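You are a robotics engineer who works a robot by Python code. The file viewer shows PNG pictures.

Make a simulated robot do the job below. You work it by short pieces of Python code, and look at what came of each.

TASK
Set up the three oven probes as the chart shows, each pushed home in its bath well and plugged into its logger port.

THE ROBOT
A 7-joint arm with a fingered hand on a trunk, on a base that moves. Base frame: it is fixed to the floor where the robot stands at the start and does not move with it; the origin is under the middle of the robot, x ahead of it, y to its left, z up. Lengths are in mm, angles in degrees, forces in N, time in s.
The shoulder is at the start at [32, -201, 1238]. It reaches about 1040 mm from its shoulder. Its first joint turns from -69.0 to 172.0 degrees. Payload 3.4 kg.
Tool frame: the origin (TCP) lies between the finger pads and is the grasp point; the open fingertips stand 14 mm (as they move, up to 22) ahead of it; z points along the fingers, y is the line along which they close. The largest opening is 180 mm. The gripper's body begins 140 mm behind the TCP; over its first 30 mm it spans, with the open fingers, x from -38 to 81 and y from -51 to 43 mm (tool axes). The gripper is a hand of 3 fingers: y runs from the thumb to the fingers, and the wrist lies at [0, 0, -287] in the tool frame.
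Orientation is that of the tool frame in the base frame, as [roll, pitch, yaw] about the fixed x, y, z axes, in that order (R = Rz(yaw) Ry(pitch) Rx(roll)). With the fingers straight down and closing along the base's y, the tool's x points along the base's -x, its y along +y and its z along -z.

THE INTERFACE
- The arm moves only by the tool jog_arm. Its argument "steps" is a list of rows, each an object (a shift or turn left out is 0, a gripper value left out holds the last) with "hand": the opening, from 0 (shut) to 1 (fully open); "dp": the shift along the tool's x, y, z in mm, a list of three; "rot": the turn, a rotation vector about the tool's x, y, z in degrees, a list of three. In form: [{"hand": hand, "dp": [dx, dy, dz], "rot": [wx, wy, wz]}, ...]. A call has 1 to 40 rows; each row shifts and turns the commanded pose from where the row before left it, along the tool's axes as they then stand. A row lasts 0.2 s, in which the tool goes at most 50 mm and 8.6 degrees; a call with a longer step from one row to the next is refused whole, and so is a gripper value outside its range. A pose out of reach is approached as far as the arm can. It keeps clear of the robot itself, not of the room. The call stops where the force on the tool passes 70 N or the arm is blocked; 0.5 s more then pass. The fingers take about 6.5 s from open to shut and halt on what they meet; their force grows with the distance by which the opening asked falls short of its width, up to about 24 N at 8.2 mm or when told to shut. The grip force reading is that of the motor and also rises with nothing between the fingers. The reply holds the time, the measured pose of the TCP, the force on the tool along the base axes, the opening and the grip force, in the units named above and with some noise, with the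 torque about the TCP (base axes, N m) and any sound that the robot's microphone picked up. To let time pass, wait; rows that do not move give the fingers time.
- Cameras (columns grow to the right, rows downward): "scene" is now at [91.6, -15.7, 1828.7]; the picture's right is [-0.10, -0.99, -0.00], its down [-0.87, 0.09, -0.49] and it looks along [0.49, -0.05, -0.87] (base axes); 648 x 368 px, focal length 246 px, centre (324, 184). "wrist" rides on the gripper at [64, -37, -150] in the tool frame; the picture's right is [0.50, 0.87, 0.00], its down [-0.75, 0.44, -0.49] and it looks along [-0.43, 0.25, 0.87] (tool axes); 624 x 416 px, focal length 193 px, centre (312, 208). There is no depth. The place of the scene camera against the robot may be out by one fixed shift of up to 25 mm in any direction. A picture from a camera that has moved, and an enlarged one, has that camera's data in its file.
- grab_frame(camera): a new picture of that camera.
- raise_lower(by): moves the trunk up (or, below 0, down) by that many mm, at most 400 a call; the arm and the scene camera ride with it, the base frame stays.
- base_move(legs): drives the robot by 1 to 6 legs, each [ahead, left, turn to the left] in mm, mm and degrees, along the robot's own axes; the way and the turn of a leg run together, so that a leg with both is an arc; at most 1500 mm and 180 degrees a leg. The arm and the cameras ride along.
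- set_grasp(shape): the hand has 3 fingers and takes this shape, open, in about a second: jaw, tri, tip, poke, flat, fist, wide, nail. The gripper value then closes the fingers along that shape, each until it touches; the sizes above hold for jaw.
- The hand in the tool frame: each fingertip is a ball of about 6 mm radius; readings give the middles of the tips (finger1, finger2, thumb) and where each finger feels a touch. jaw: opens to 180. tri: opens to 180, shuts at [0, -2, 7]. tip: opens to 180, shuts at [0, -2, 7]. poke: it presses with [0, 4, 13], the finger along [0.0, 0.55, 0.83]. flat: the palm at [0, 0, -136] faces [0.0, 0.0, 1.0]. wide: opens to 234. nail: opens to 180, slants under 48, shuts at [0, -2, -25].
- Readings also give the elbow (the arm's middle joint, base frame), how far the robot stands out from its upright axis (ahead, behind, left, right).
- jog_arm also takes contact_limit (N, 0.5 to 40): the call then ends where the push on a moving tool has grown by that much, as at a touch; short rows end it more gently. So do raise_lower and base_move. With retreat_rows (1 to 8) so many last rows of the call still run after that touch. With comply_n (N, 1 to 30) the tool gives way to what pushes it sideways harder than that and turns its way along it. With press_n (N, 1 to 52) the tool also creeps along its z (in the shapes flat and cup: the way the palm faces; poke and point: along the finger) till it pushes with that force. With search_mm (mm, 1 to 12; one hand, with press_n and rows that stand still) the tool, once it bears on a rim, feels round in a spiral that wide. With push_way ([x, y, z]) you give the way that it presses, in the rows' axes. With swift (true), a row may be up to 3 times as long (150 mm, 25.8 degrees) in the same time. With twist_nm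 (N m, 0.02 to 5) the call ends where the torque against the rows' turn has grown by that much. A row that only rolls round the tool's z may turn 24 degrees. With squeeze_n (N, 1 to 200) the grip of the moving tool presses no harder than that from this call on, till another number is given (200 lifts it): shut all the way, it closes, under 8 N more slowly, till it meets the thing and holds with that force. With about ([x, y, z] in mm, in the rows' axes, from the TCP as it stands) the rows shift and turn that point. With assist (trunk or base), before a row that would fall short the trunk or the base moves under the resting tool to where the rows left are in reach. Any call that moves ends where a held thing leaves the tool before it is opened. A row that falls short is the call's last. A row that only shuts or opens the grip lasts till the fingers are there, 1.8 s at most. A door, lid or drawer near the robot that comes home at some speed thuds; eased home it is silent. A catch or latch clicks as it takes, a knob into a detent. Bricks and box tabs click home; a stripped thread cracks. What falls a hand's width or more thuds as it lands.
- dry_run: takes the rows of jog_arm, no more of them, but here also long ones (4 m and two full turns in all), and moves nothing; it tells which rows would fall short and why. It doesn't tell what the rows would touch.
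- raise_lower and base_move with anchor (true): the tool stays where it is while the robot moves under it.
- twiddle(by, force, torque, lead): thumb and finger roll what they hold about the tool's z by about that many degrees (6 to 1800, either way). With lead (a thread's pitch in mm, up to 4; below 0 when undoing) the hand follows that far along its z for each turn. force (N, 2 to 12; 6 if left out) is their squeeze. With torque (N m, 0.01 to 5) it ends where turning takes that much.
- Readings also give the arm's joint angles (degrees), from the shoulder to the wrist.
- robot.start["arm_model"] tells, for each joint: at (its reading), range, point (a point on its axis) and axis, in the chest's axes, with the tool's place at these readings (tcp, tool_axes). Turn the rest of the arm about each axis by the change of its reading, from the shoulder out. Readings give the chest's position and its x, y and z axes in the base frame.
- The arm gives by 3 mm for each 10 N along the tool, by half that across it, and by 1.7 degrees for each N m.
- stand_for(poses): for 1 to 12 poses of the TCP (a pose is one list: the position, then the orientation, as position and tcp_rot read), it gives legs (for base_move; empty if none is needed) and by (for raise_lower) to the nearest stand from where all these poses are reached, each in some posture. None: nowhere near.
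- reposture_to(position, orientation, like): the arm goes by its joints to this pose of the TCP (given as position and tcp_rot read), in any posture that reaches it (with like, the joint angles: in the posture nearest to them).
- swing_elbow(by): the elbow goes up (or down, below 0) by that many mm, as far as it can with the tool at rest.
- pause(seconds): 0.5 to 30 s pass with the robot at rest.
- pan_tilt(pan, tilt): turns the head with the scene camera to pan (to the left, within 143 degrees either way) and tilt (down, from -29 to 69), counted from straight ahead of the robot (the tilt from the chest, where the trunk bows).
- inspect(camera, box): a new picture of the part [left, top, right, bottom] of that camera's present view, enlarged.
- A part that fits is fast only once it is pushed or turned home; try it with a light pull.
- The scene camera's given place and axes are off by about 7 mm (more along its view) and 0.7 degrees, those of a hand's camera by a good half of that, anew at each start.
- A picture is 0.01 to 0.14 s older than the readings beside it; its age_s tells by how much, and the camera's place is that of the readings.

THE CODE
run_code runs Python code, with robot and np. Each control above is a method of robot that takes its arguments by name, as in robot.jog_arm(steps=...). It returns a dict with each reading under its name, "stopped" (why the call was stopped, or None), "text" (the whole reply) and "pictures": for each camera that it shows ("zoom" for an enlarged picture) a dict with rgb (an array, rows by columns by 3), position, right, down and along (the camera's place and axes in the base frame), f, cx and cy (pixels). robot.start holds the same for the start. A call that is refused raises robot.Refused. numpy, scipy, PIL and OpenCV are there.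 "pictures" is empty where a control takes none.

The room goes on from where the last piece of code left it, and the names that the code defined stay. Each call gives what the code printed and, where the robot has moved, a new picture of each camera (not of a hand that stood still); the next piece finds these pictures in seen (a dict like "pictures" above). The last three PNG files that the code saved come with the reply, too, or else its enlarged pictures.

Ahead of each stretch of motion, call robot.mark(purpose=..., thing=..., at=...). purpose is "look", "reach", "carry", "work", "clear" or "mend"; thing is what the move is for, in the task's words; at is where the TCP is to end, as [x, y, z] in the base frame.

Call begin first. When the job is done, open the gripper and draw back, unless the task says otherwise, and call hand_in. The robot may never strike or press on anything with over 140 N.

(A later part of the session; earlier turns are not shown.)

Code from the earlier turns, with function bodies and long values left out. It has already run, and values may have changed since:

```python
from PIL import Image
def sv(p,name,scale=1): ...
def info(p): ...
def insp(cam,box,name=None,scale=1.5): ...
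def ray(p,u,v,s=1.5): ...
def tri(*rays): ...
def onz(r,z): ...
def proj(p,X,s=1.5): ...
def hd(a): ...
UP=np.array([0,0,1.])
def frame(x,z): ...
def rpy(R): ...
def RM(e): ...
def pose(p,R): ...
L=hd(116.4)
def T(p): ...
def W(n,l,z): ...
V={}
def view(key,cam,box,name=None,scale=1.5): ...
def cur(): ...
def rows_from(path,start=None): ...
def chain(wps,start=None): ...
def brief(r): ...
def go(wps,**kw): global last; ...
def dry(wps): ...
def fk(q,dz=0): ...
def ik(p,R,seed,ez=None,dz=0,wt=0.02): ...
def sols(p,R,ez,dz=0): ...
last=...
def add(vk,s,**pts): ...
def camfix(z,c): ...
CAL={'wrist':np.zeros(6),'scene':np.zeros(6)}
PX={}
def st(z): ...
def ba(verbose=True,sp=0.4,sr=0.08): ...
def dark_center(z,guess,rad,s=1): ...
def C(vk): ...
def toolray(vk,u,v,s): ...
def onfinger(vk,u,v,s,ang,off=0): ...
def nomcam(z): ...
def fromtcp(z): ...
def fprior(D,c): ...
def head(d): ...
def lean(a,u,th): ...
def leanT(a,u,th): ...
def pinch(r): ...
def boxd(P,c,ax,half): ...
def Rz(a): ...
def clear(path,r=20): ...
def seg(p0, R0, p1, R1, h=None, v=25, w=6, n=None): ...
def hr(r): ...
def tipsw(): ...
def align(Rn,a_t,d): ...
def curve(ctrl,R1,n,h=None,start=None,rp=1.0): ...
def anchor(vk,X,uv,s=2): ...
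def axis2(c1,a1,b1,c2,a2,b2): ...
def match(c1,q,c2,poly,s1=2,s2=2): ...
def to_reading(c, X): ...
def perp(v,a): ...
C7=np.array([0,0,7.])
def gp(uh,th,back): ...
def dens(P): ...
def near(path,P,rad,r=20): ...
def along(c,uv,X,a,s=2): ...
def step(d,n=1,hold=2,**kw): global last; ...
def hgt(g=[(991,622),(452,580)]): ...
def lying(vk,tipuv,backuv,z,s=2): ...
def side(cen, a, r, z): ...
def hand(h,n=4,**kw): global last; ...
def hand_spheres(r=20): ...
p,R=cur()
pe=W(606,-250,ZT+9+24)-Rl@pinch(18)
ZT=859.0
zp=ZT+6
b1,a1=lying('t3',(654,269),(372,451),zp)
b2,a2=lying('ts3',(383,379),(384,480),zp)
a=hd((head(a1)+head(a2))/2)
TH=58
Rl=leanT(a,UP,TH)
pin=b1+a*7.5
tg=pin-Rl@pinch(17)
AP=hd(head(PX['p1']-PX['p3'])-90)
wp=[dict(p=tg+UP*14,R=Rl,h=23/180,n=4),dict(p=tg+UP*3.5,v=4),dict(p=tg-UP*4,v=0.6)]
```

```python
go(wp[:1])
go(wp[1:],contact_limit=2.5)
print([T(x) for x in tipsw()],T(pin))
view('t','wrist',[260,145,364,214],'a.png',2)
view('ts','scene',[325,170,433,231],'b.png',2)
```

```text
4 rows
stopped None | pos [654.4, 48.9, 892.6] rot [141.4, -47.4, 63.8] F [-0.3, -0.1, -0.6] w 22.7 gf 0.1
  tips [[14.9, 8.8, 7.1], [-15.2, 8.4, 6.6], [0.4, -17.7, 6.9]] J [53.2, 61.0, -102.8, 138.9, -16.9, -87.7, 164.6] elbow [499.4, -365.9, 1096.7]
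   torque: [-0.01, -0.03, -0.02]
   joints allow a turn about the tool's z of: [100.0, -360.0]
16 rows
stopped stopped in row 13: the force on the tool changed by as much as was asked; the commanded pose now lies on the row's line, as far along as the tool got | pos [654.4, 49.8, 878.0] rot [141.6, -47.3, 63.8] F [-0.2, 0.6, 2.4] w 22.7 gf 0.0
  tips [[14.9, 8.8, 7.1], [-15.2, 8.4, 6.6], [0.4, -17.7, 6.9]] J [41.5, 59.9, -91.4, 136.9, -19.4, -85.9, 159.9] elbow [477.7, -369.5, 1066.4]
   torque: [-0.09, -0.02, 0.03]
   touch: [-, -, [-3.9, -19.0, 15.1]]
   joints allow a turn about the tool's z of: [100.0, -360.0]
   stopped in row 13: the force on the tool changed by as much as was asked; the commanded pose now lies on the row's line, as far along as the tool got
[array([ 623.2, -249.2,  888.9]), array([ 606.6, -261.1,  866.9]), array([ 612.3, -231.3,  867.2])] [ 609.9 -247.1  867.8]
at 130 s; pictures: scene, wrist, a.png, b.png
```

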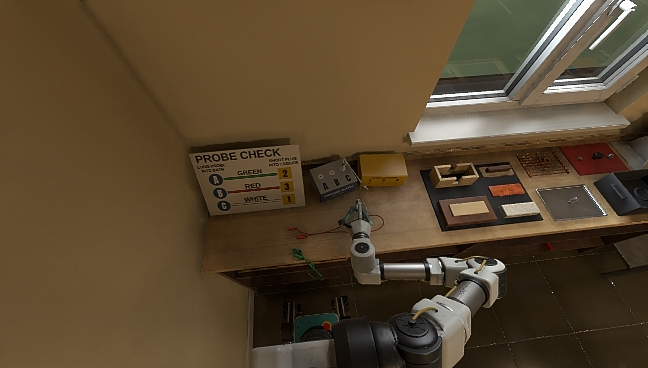

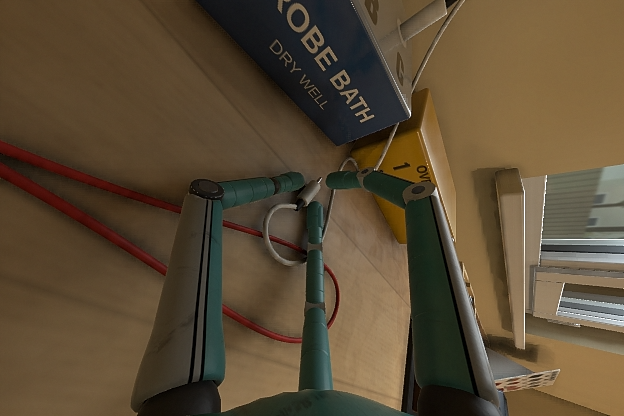

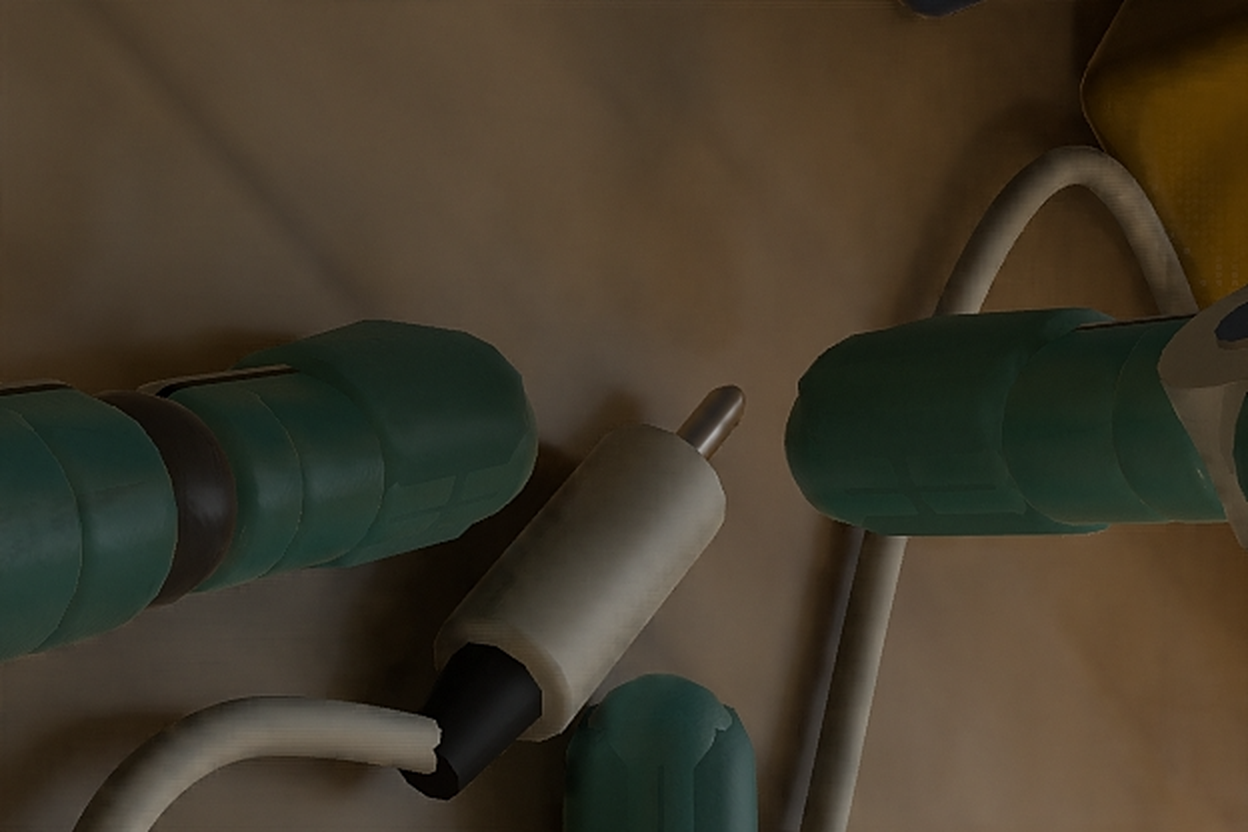

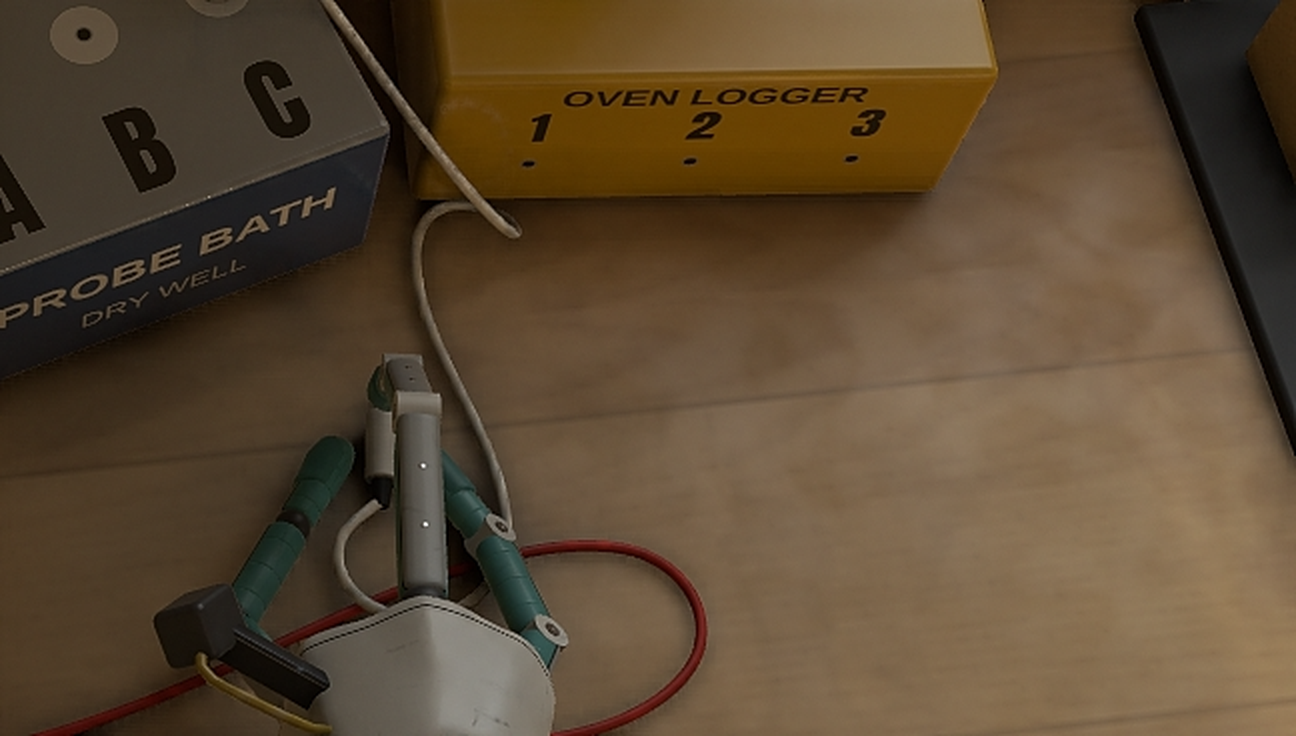

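```python
def rel(items,**kw):
    # items: (world shift, rows, opening or None), relative to the commanded pose
    global last
    R=cur()[1];rows=[]
    for d,n,h in items:
        for i in range(n):
            r={'dp':(R.T@(np.zeros(3)+d)/n).tolist()}
            if h is not None: r['hand']=h/180
            rows.append(r)
    last=robot.jog_arm(steps=rows,**kw);brief(last)
rel([(-UP*1.0-L*0.5,2,17),(-UP*1.2,2,13),(0,3,None)],squeeze_n=2.7)
print([T(x) for x in tipsw()])
view('t0','wrist',[260,145,364,214],'c.png',2)
robot.mark(purpose='carry',thing='white plug',at=(PX['p1']-AP*20+UP*12).tolist())
rel([(UP*1,2,10),(UP*3,2,None),(UP*14,4,None)])
print([T(x) for x in tipsw()])
view('t','wrist',[260,145,364,214],'a.png',2)
view('ts','scene',[325,170,433,231],'b.png',2)
```

```text
stopped None | pos [653.7, 50.6, 878.2] rot [141.6, -47.4, 63.8] F [-0.6, -0.4, 0.9] w 11.4 gf 0.5
  tips [[8.5, 5.1, 7.9], [-9.8, 7.8, 7.4], [0.3, -12.3, 7.0]] J [41.3, 59.9, -91.4, 136.7, -19.7, -85.8, 160.1] elbow [475.3, -369.2, 1065.7]
   mean force: [-0.13, -0.07, 0.48]
   torque: [0.01, 0.0, -0.01]
   touch: [-, [-9.6, 2.1, 7.5], [-3.4, -8.3, 8.0]]
   joints allow a turn about the tool's z of: [100.0, -360.0]
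[array([ 619.8, -247.6,  882.4]), array([ 609.8, -257.4,  870.3]), array([ 612.6, -235.1,  869.5])]
stopped None | pos [654.7, 49.3, 893.5] rot [141.6, -47.4, 63.6] F [0.0, -0.7, -0.2] w 10.7 gf 2.4
  tips [[4.6, 2.9, 6.3], [-9.7, 6.0, 7.3], [-0.9, -11.8, 7.3]] J [42.0, 60.5, -90.2, 138.9, -18.0, -87.0, 158.7] elbow [478.7, -369.8, 1070.9]
   torque: [0.0, -0.03, 0.02]
   touch: [-, [-8.7, 2.0, 6.9], [-3.8, -9.6, 8.4]]
   joints allow a turn about the tool's z of: [100.0, -360.0]
[array([ 616.4, -248.6,  894.8]), array([ 609.9, -257.4,  885. ]), array([ 612.7, -237.8,  884. ])]
at 135 s; pictures: scene, wrist, c.png, a.png, b.png
```

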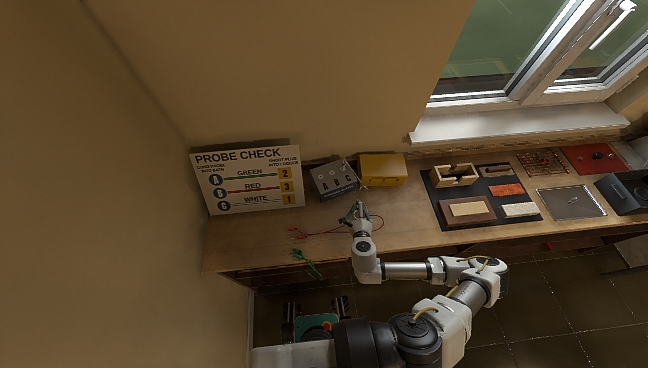

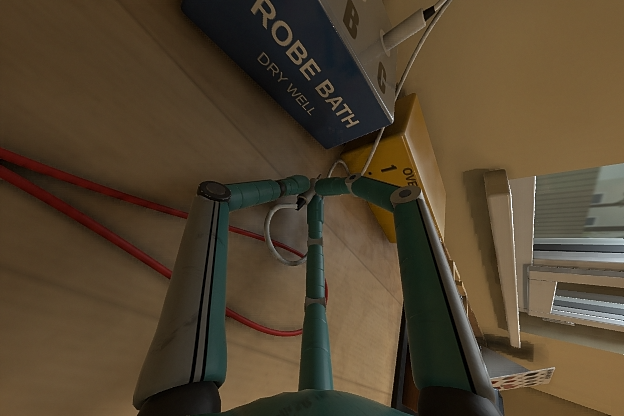

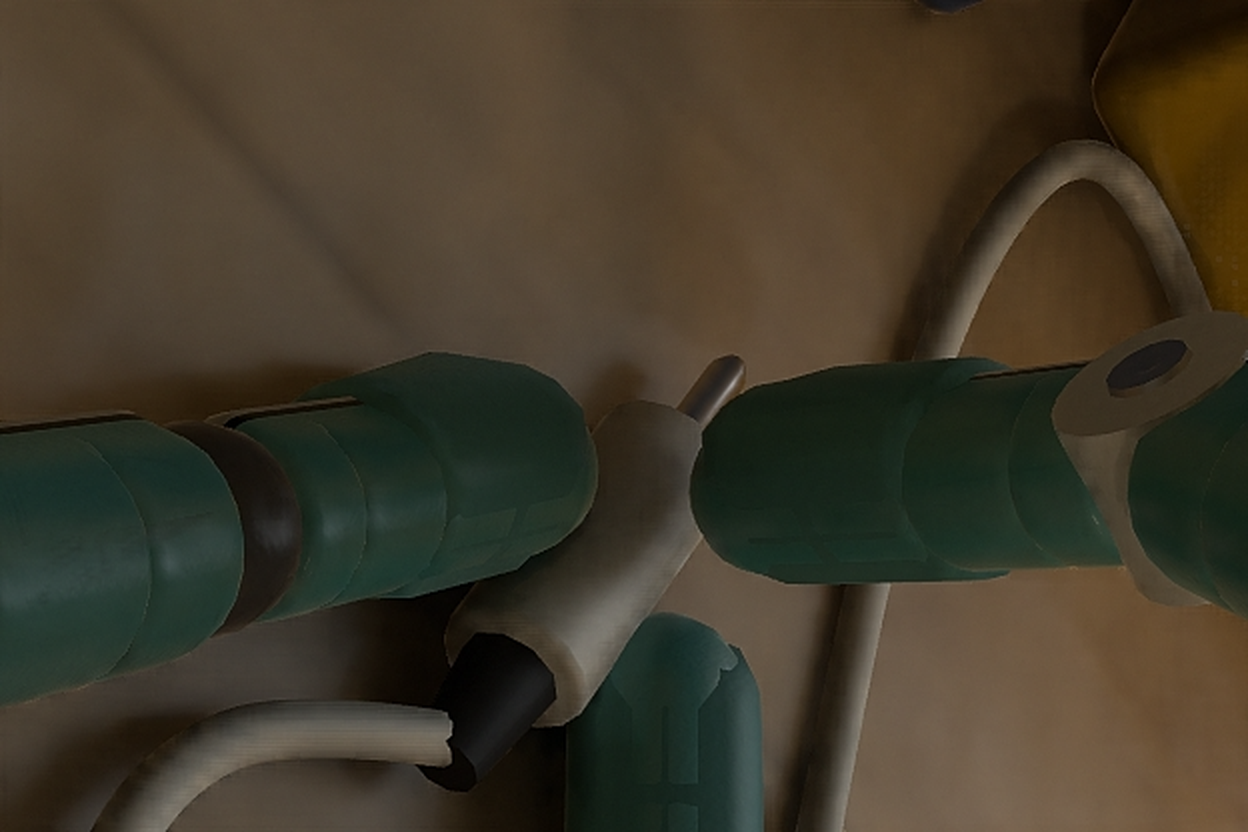

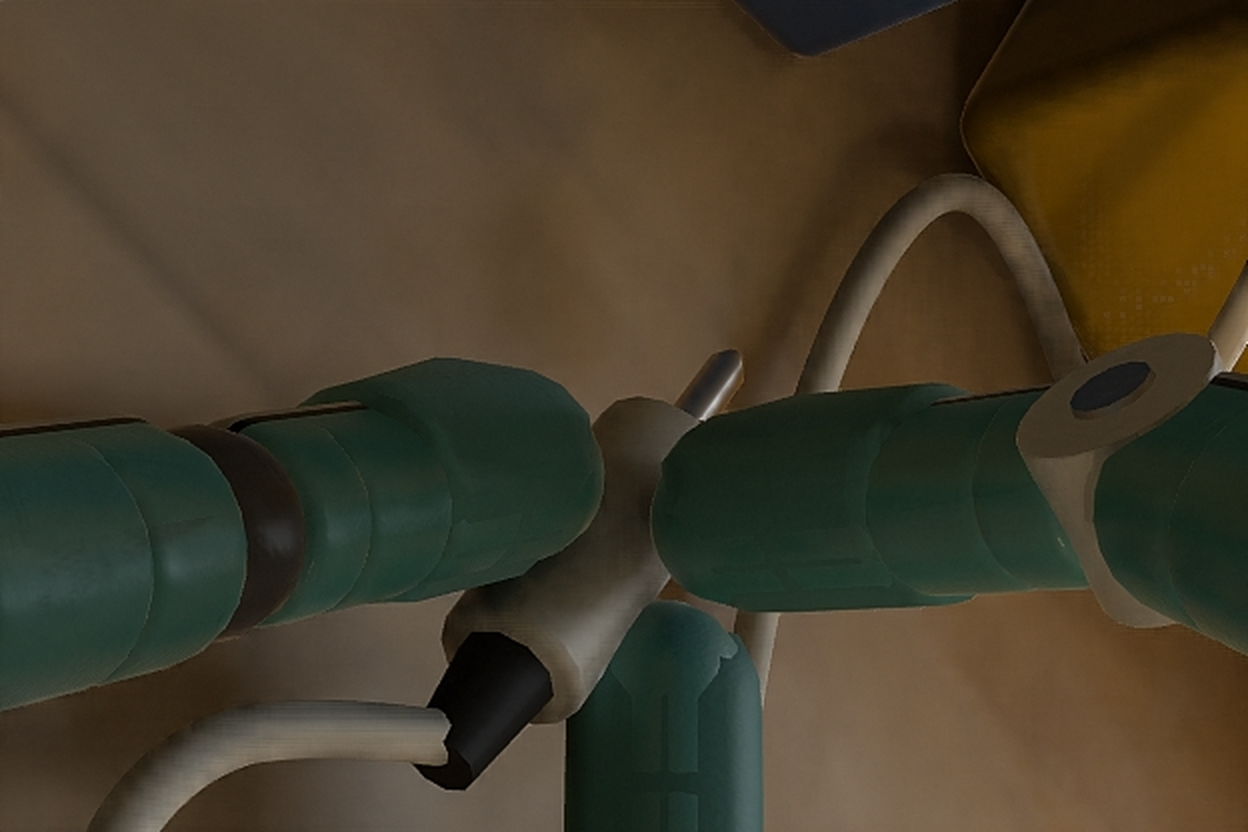

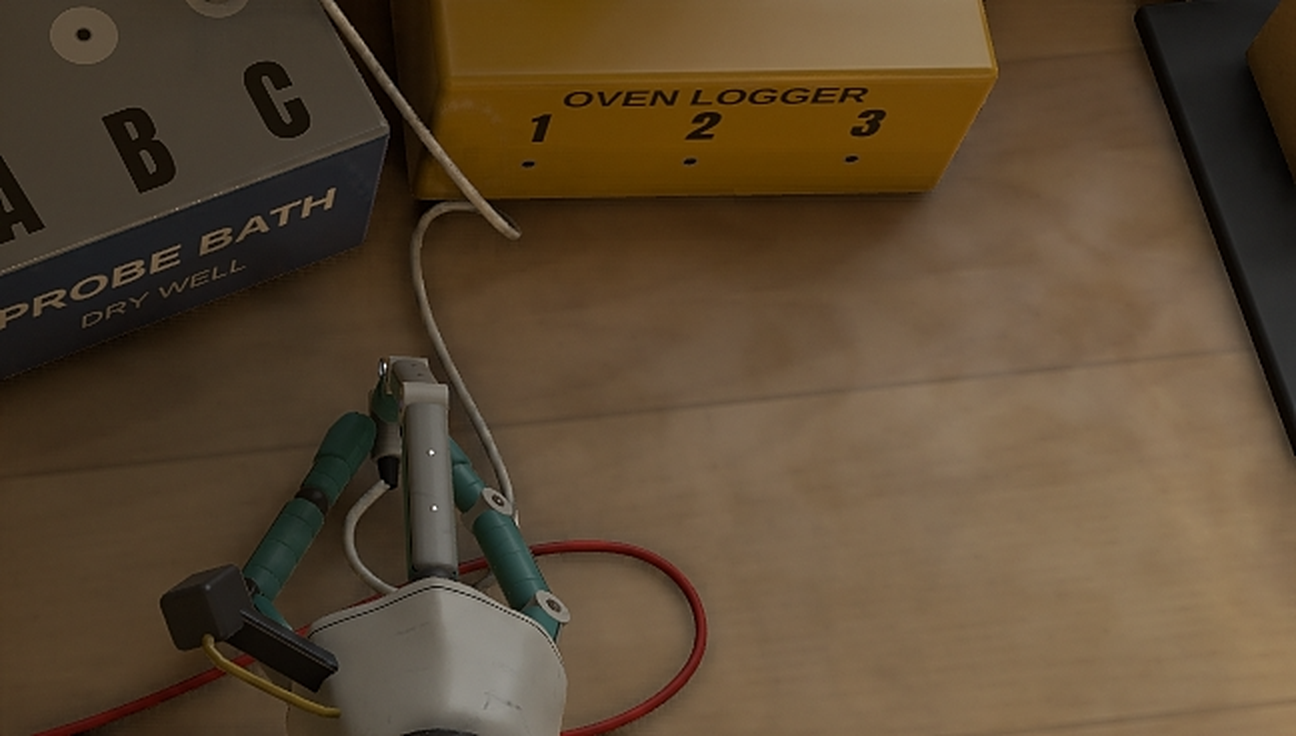

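```python
def intool(vk,uv,z,s=2):
    c=C(vk);X=to_reading(c,onz(ray(c,*uv,s),z));return c['R'].T@(X-c['tcp'])
zp=864.8
tip_t=intool('t0',(736,355),zp);bk_t=intool('t0',(513,661),zp);a_t=(tip_t-bk_t);print(np.linalg.norm(a_t));a_t/=np.linalg.norm(a_t)
p,R=cur();print(head(R@a_t))
R1=align(R,a_t,AP);Hp=PX['p1'];pe=Hp-AP*7-R1@tip_t
wp=curve([p+UP*8-L*30,pe-AP*30-L*8,pe],R1,12)
go(wp)
view('t','wrist',[270,145,374,214],'a.png',2)
view('ts','scene',[325,170,433,231],'b.png',2)
print(proj(C('t'),Hp,2))
```

```text
40.35943199852225
18.50878261920607
12 rows
stopped None | pos [733.3, 17.6, 903.6] rot [142.3, -47.3, 66.0] F [0.2, -0.6, 0.6] w 10.6 gf 2.4
  tips [[4.6, 2.9, 6.3], [-10.6, 6.0, 6.7], [-0.9, -11.8, 7.3]] J [46.6, 70.4, -85.9, 132.9, -10.1, -68.1, 157.0] elbow [465.7, -411.2, 1127.3]
   torque: [0.0, 0.01, -0.02]
   touch: [-, [-9.0, 1.6, 6.9], [-3.0, -8.8, 8.0]]
   joints allow a turn about the tool's z of: [110.0, -350.0]
[666.1 329.6]
at 138 s; pictures: scene, wrist, a.png, b.png
```

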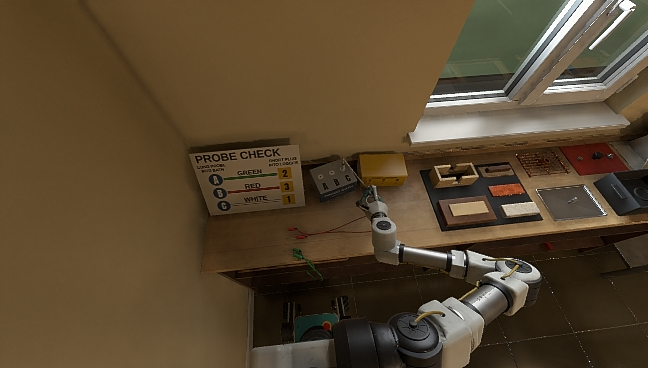

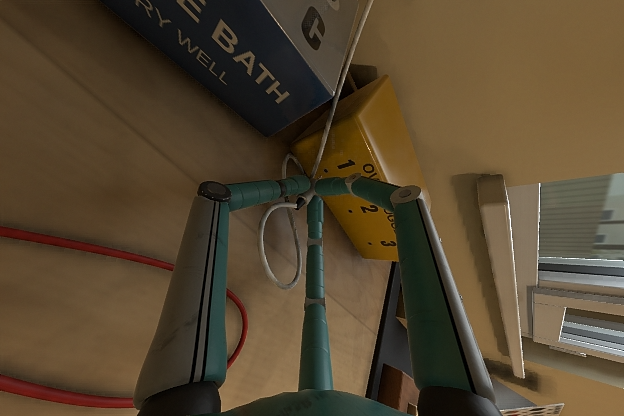

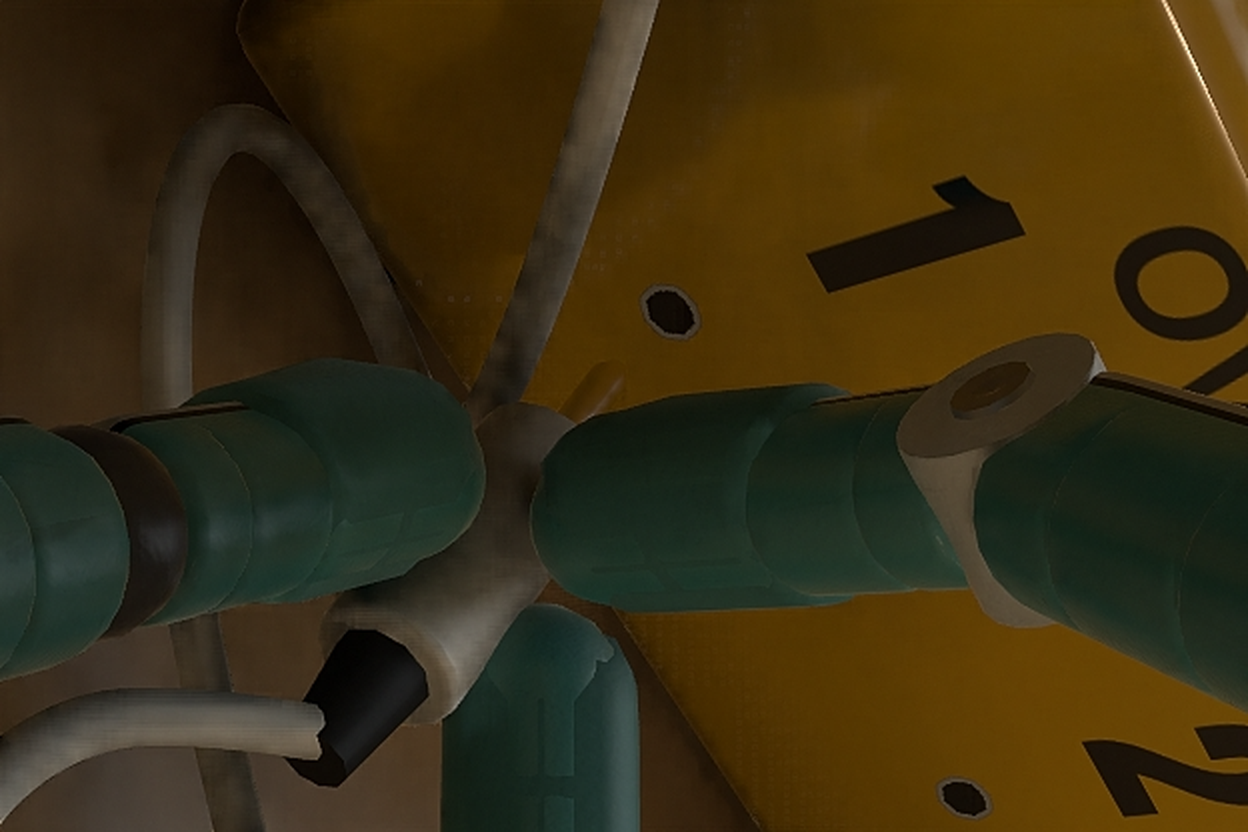

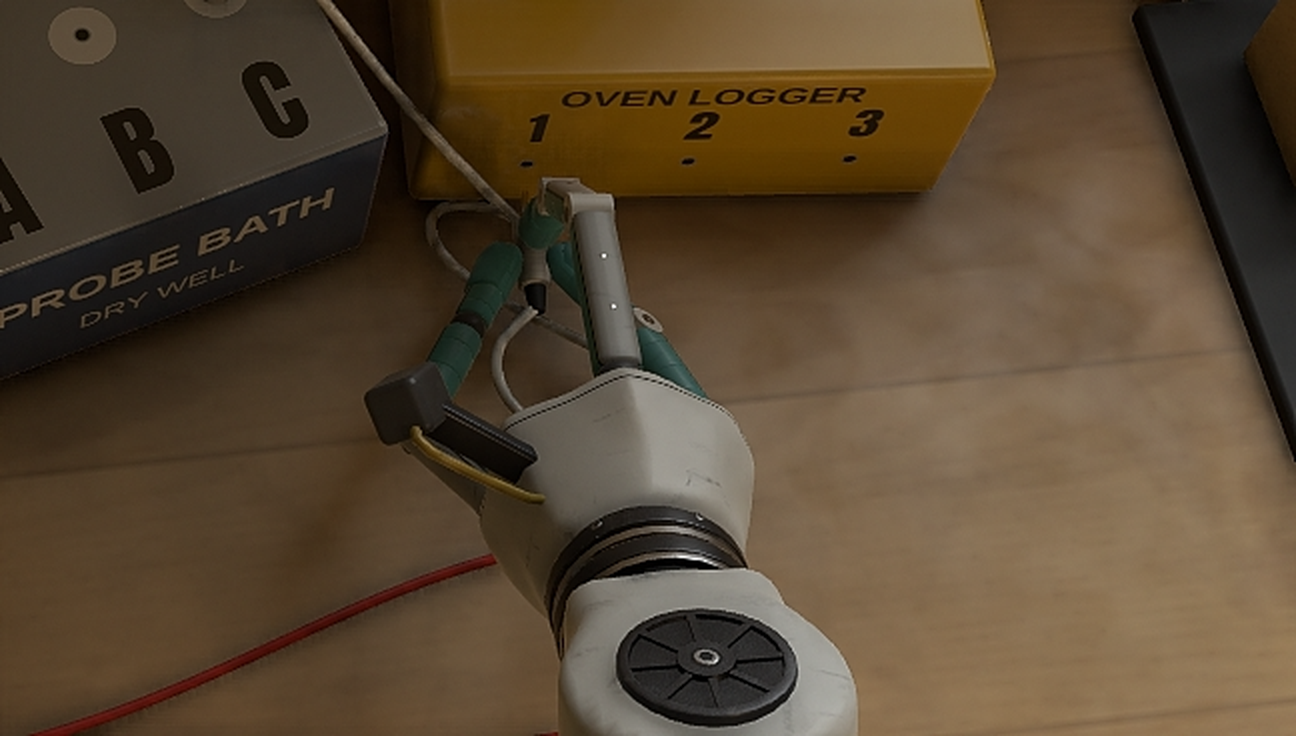

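```python
def crop(vk,box,name,k=8,gain=2.2):
    a=np.asarray(V[vk]['rgb']).astype(float)[box[1]//2:box[3]//2,box[0]//2:box[2]//2]
    im=Image.fromarray(np.clip(a*gain,0,255).astype(np.uint8));im.resize((im.width*2*k,im.height*2*k),Image.BICUBIC).save(name)
crop('ts',(480,150,580,240),'a.png')
BP=np.cross(UP,AP)
def Pf(v): return np.array([v@AP,v@BP,v[2]])
cw=anchor('t',Hp,(671,312));cs=anchor('ts',Hp,(526.5,164))
tip,e=tri(ray(cw,613,366,2),ray(cs,527,191,2));print(Pf(tip-Hp),e)
def tip_by_range(c,uv,tip_t):
    ct=camfix(nomcam(c),CAL['wrist']);o,d=ray(c,*uv,2);return o+d*np.linalg.norm(tip_t-ct['position'])
print(Pf(tip_by_range(cw,(613,366),tip_t)-Hp), proj(cw,PX['p2'],2))
print('relief end',Pf(tri(ray(cw,317,762,2),ray(cs,538,310,2))[0]-Hp))
```

```text
[-11.9   1.7   1.2] [0.4, 0.4]
[-10.4   1.5   0.1] [966.1 799.3]
relief end [-62.   3.   2.]
at 138 s; pictures: a.png
```

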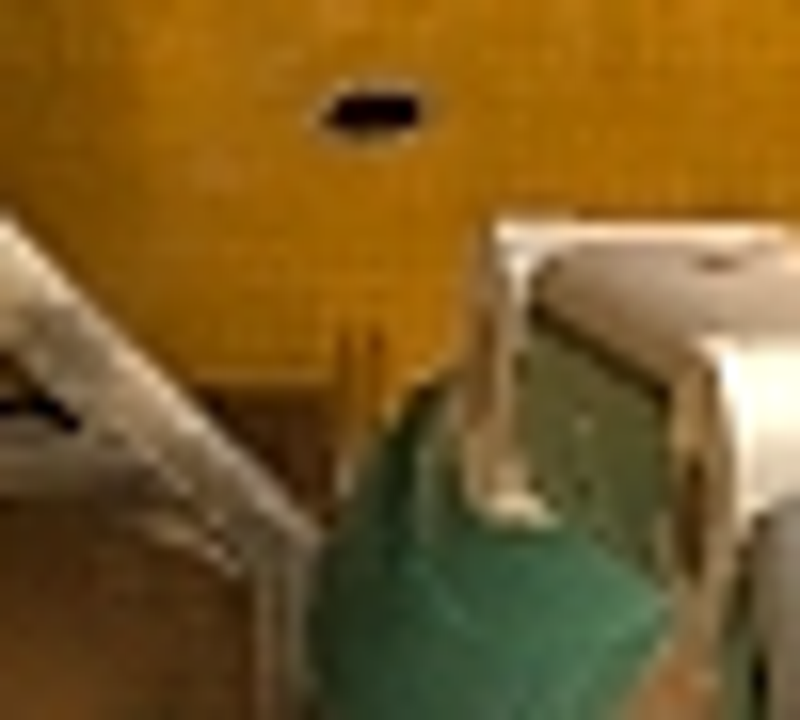

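```python
rel([(AP*7-BP*1.8-UP*0.5,2,None),(AP*2.5,2,None)])
view('t','wrist',[270,145,374,214],'a.png',2)
view('ts','scene',[325,170,433,231]);crop('ts',(480,140,580,230),'b.png')
```

```text
stopped None | pos [743.8, 20.5, 904.1] rot [142.2, -47.3, 66.1] F [-1.1, 0.1, -1.5] w 10.6 gf 2.9
  tips [[4.6, 2.9, 6.3], [-10.6, 6.0, 6.7], [-0.9, -11.8, 7.3]] J [47.1, 70.1, -85.3, 131.6, -9.1, -67.0, 156.4] elbow [468.9, -409.9, 1126.9]
   torque: [0.0, -0.02, -0.02]
   touch: [-, [-8.0, 1.2, 7.6], [-3.0, -9.4, 8.5]]
   joints allow a turn about the tool's z of: [110.0, -350.0]
at 139 s; pictures: scene, wrist, a.png, b.png
```

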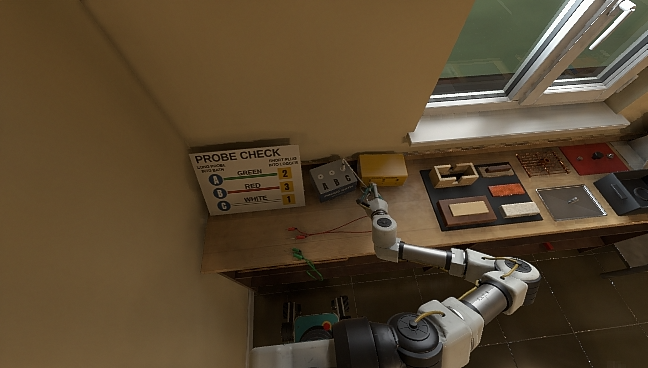

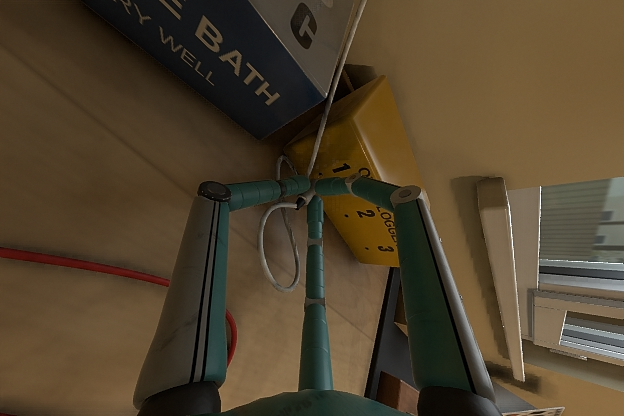

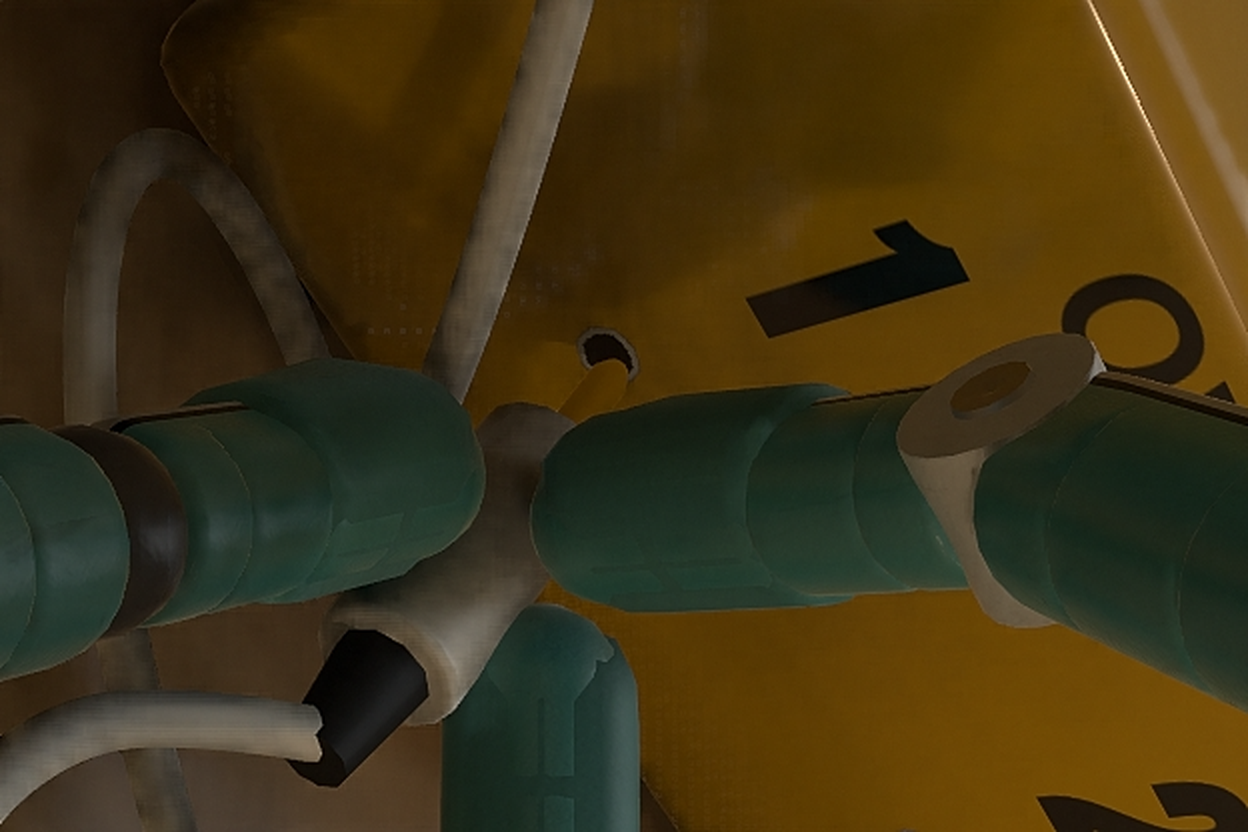

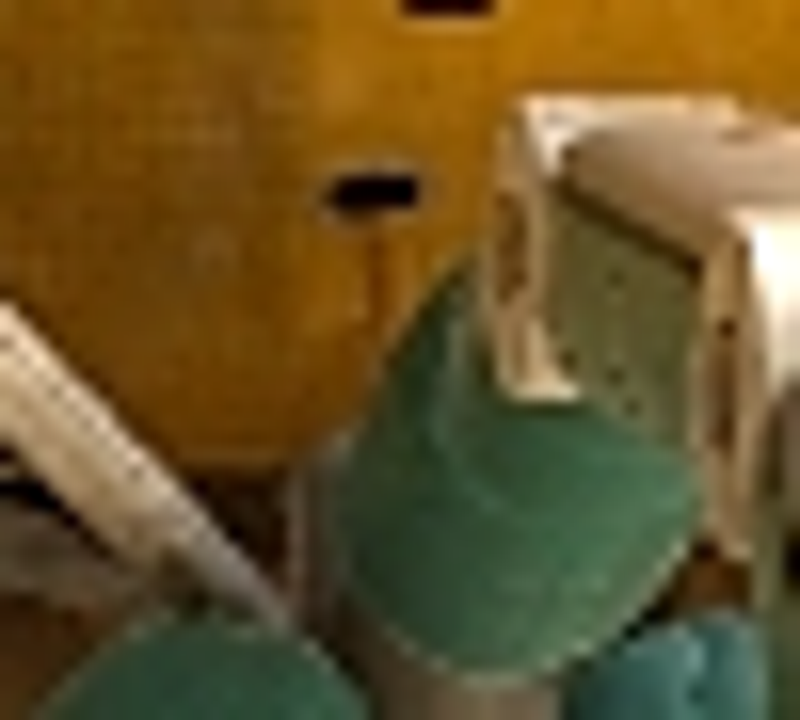

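```python
cw=anchor('t',Hp,(608,353));cs=anchor('ts',Hp,(526.5,164))
t1,e=tri(ray(cw,615,365,2),ray(cs,526.5,166,2));t2=tip_by_range(cw,(615,365),tip_t);print(Pf(t1-Hp),e,Pf(t2-Hp))
d=Hp-(t1+t2)/2;d-=AP*(d@AP)
rel([(d,2,None),(AP*4,4,None),(AP*6,4,None)],contact_limit=2.5)
view('t','wrist',[270,145,374,214],'a.png',2)
view('ts','scene',[325,170,433,231]);crop('ts',(460,130,600,280),'b.png',5)
```

```text
[-2.3  0.3  2.2] [0.4, 0.4] [-0.  -1.3 -0. ]
stopped stopped in row 10: the force on the tool changed by as much as was asked; the commanded pose now lies on the row's line, as far along as the tool got | pos [751.1, 23.6, 902.6] rot [142.2, -47.3, 66.1] F [-0.8, -0.6, -0.1] w 11.9 gf 2.1
  tips [[6.4, 3.0, 5.8], [-10.6, 7.5, 6.4], [-0.9, -11.8, 7.3]] J [47.3, 69.3, -84.8, 130.4, -8.4, -66.5, 155.9] elbow [474.1, -407.5, 1126.6]
   torque: [-0.02, -0.01, 0.0]
   touch: [-, [-7.7, 2.0, 7.8], [-3.8, -8.4, 8.1]]
   joints allow a turn about the tool's z of: [110.0, -350.0]
   stopped in row 10: the force on the tool changed by as much as was asked; the commanded pose now lies on the row's line, as far along as the tool got
at 142 s; pictures: scene, wrist, a.png, b.png
```

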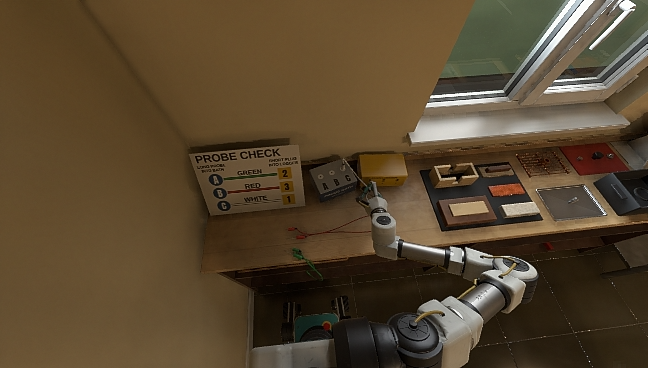

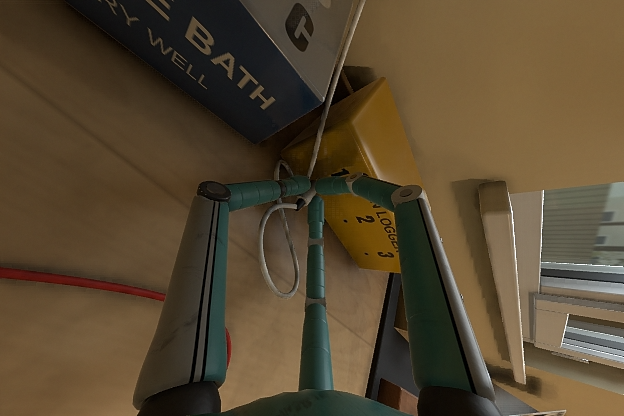

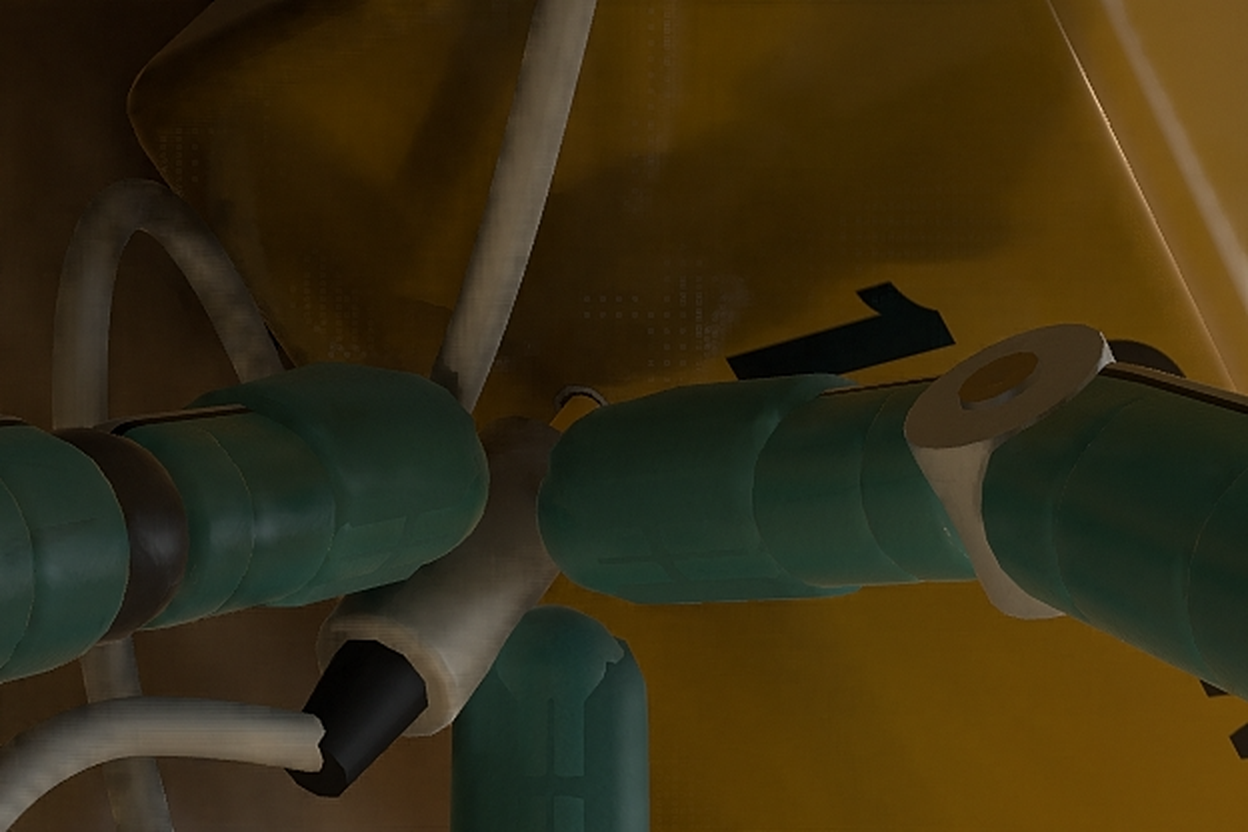

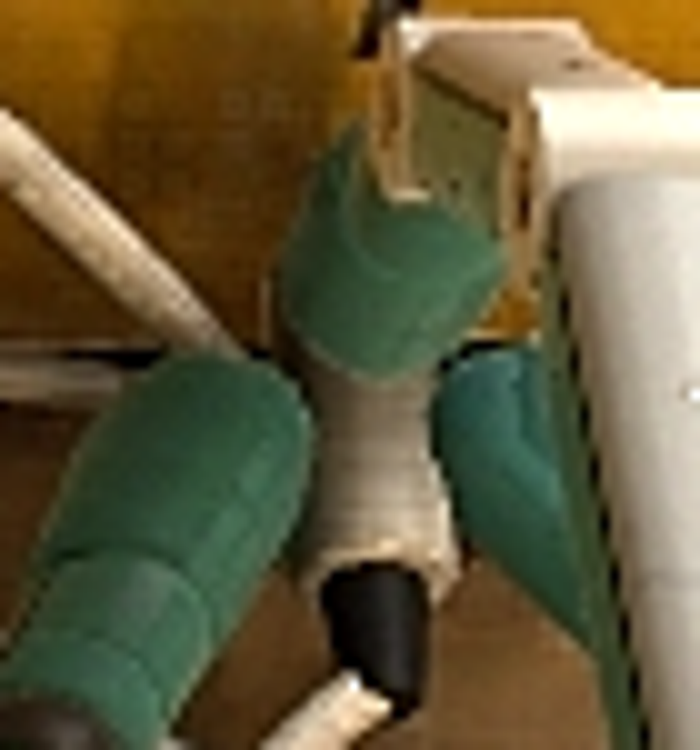

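```python
robot.mark(purpose='work',thing='white plug',at=(cur()[0]+AP*7).tolist())
rel([(AP*10,8,None),(0,2,None)],contact_limit=6)
view('t','wrist',[270,155,374,224],'a.png',2)
view('ts','scene',[325,170,433,231]);crop('ts',(460,110,600,280),'b.png',5)
```

```text
stopped None | pos [759.9, 26.5, 903.1] rot [142.3, -47.2, 66.1] F [-2.0, -1.0, 0.4] w 8.3 gf 0.9
  tips [[7.3, 4.8, 7.7], [-9.2, 6.5, 7.5], [-0.1, -10.6, 7.2]] J [47.7, 68.7, -84.3, 129.1, -7.5, -65.7, 155.3] elbow [475.3, -400.2, 1120.5]
   mean force: [-1.54, -0.94, 0.52]
   torque: [-0.02, 0.01, 0.03]
   touch: [-, [-9.1, 1.3, 8.6], [-3.8, -8.7, 8.7]]
   joints allow a turn about the tool's z of: [120.0, -350.0]
at 144 s; pictures: scene, wrist, a.png, b.png
```

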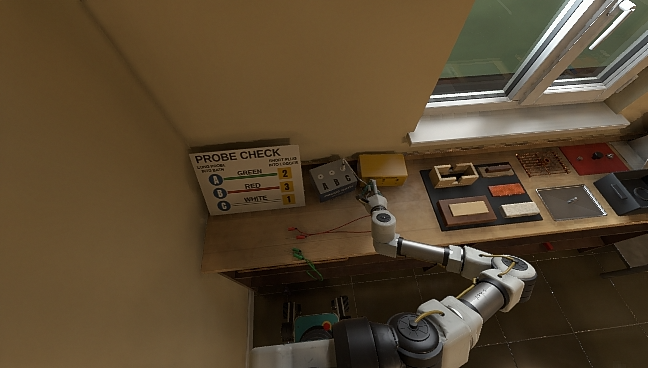

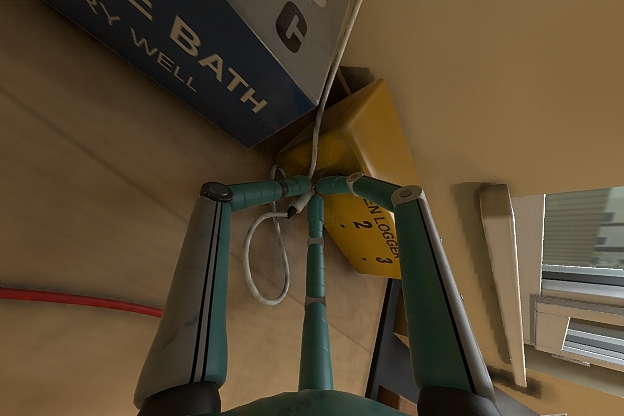

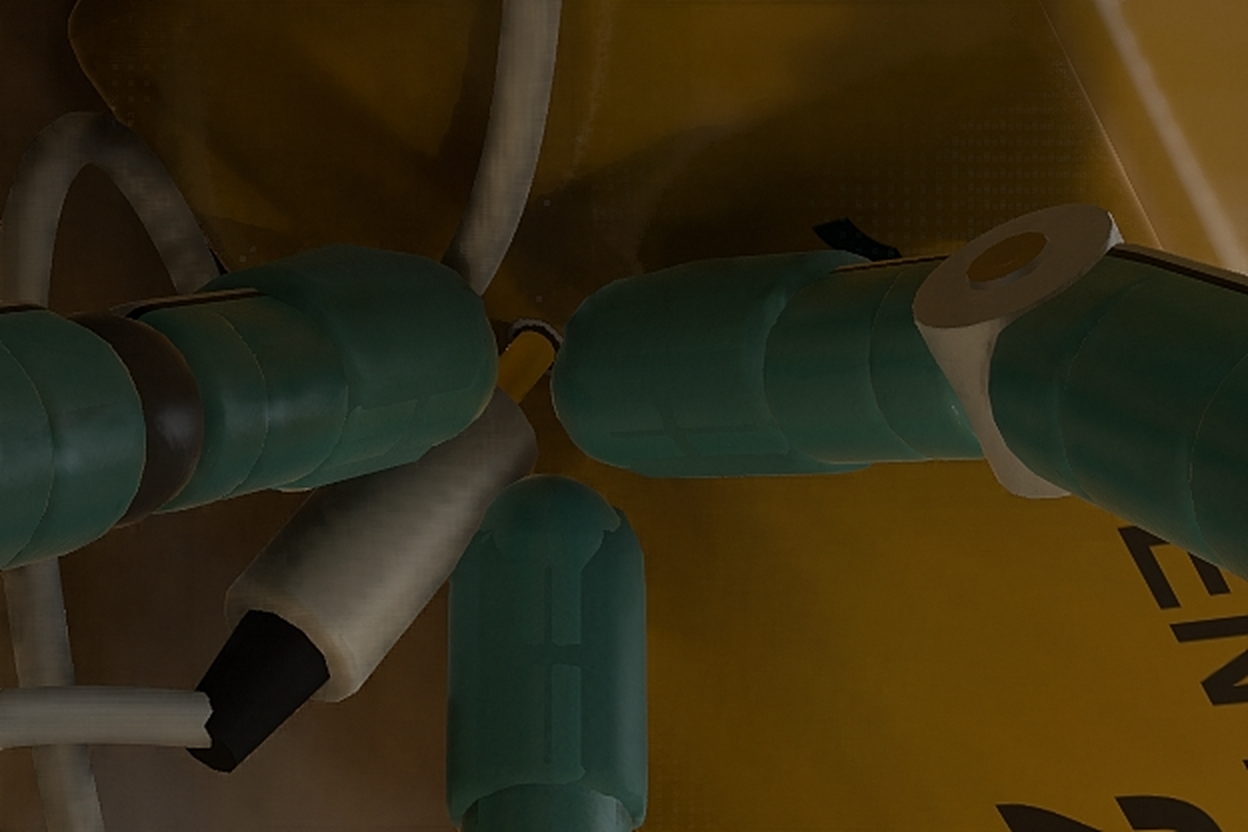

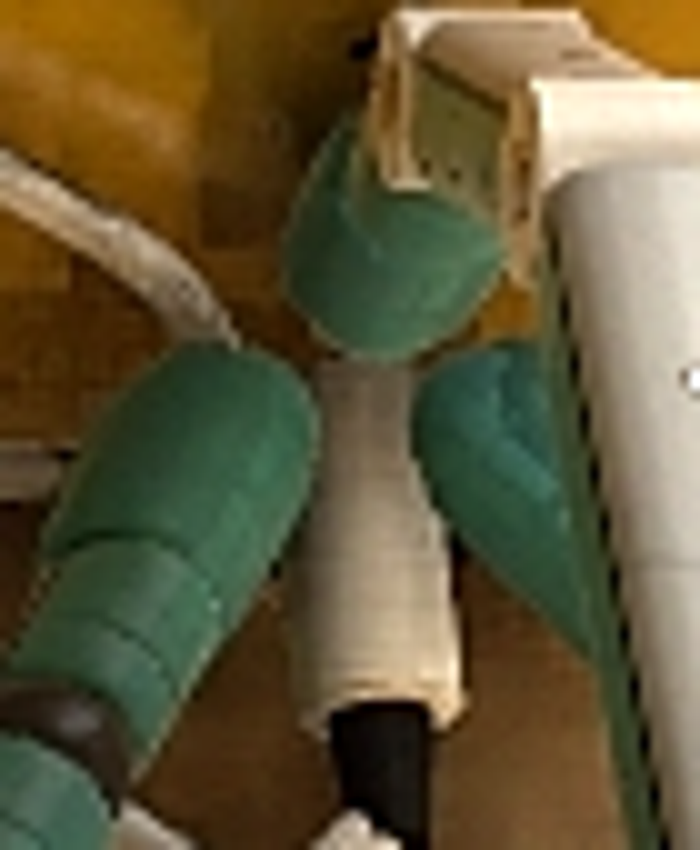

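```python
cw=anchor('t',Hp,(536,346));cs=anchor('ts',PX['p2'],dark_center(V['ts'],(688,161),12,2))
bk,e=tri(ray(cw,283,645,2),ray(cs,460+382/5,110+705/5,2));print('back',Pf(bk-Hp),e)
rl,e=tri(ray(cw,217,745,2),ray(cs,460+392/5,110+850/5,2));print('relief',Pf(rl-Hp),e)
o,d=ray(cw,283,645,2);ang=np.arccos(ray(cw,229,594,2)[1]@ray(cw,345,698,2)[1]);print('by size',Pf(o+d*12.1/ang-Hp))
Hr=to_reading(cw,Hp);print(Hr-Hp,[Pf(x-Hr) for x in tipsw()])
for dist in (7,8,9,10,11): print(dist,proj(cw,Hp+(bk-Hp)/np.linalg.norm(bk-Hp)*dist,2))
```

```text
back [-33.6  -0.9  -5.8] [0.2, 0.2]
relief [-47.8   1.2  -0.5] [0.4, 0.4]
by size [-29.5  -4.2 -11.9]
[1.8 0.8 1.3] [array([-9.2, -0.5, 16. ]), array([-16.9,  -9.9,   4.7]), array([-16.8,   9.5,   4.5])]
7 [487.7 402.7]
8 [480.7 411. ]
9 [473.7 419.2]
10 [466.6 427.6]
11 [459.4 436. ]
at 144 s; pictures: none, as the robot has not moved
```

```python
def Pw(a,b,z): return AP*a+BP*b+UP*z
p,R=cur();Rc=leanT(AP,UP,66)
pc=Hr+Pw(-27,-0.5,-3.8)-Rc@C7
robot.mark(purpose='reach',thing='white plug',at=pc.tolist())
wp=[dict(p=p,R=R,h=21/180,n=2),dict(p=pc,R=Rc,n=5),dict(p=pc,h=6/180,n=4)]
print(clear(chain(wp),16));go(wp,squeeze_n=4)
print([Pf(x-Hr) for x in tipsw()])
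view('t','wrist',[270,155,374,224],'a.png',2)
view('ts','scene',[325,170,433,231]);crop('ts',(460,130,600,300),'b.png',5)
```

```text
{'table': (12.0, 10, 19), 'bath': (27.3, 1, 33), 'logger': (-2.8, 0, 0), 'wall': (116.2, 1, 0), 'chart': (188.3, 1, 49)}
11 rows
stopped None | pos [748.2, 20.8, 889.3] rot [130.8, -52.1, 76.9] F [0.3, 0.5, 1.1] w 11.9 gf 2.8
  tips [[11.0, 5.7, 7.0], [-9.8, 5.5, 7.1], [-0.1, -10.6, 7.2]] J [40.4, 69.2, -85.5, 124.9, -27.4, -62.6, 164.8] elbow [459.5, -413.4, 1111.0]
   mean force: [0.3, 0.09, 1.0]
   torque: [0.05, -0.04, -0.03]
   touch: [[7.6, 4.2, 9.3], [-5.7, 1.9, 5.7], [-0.5, -7.5, 5.7]]
   joints allow a turn about the tool's z of: [10.0, -360.0]
[array([-21.9,  -0. ,   7.5]), array([-29.1, -10.4,  -9. ]), array([-28.9,   8.4,  -8.9])]
at 148 s; pictures: scene, wrist, a.png, b.png
```

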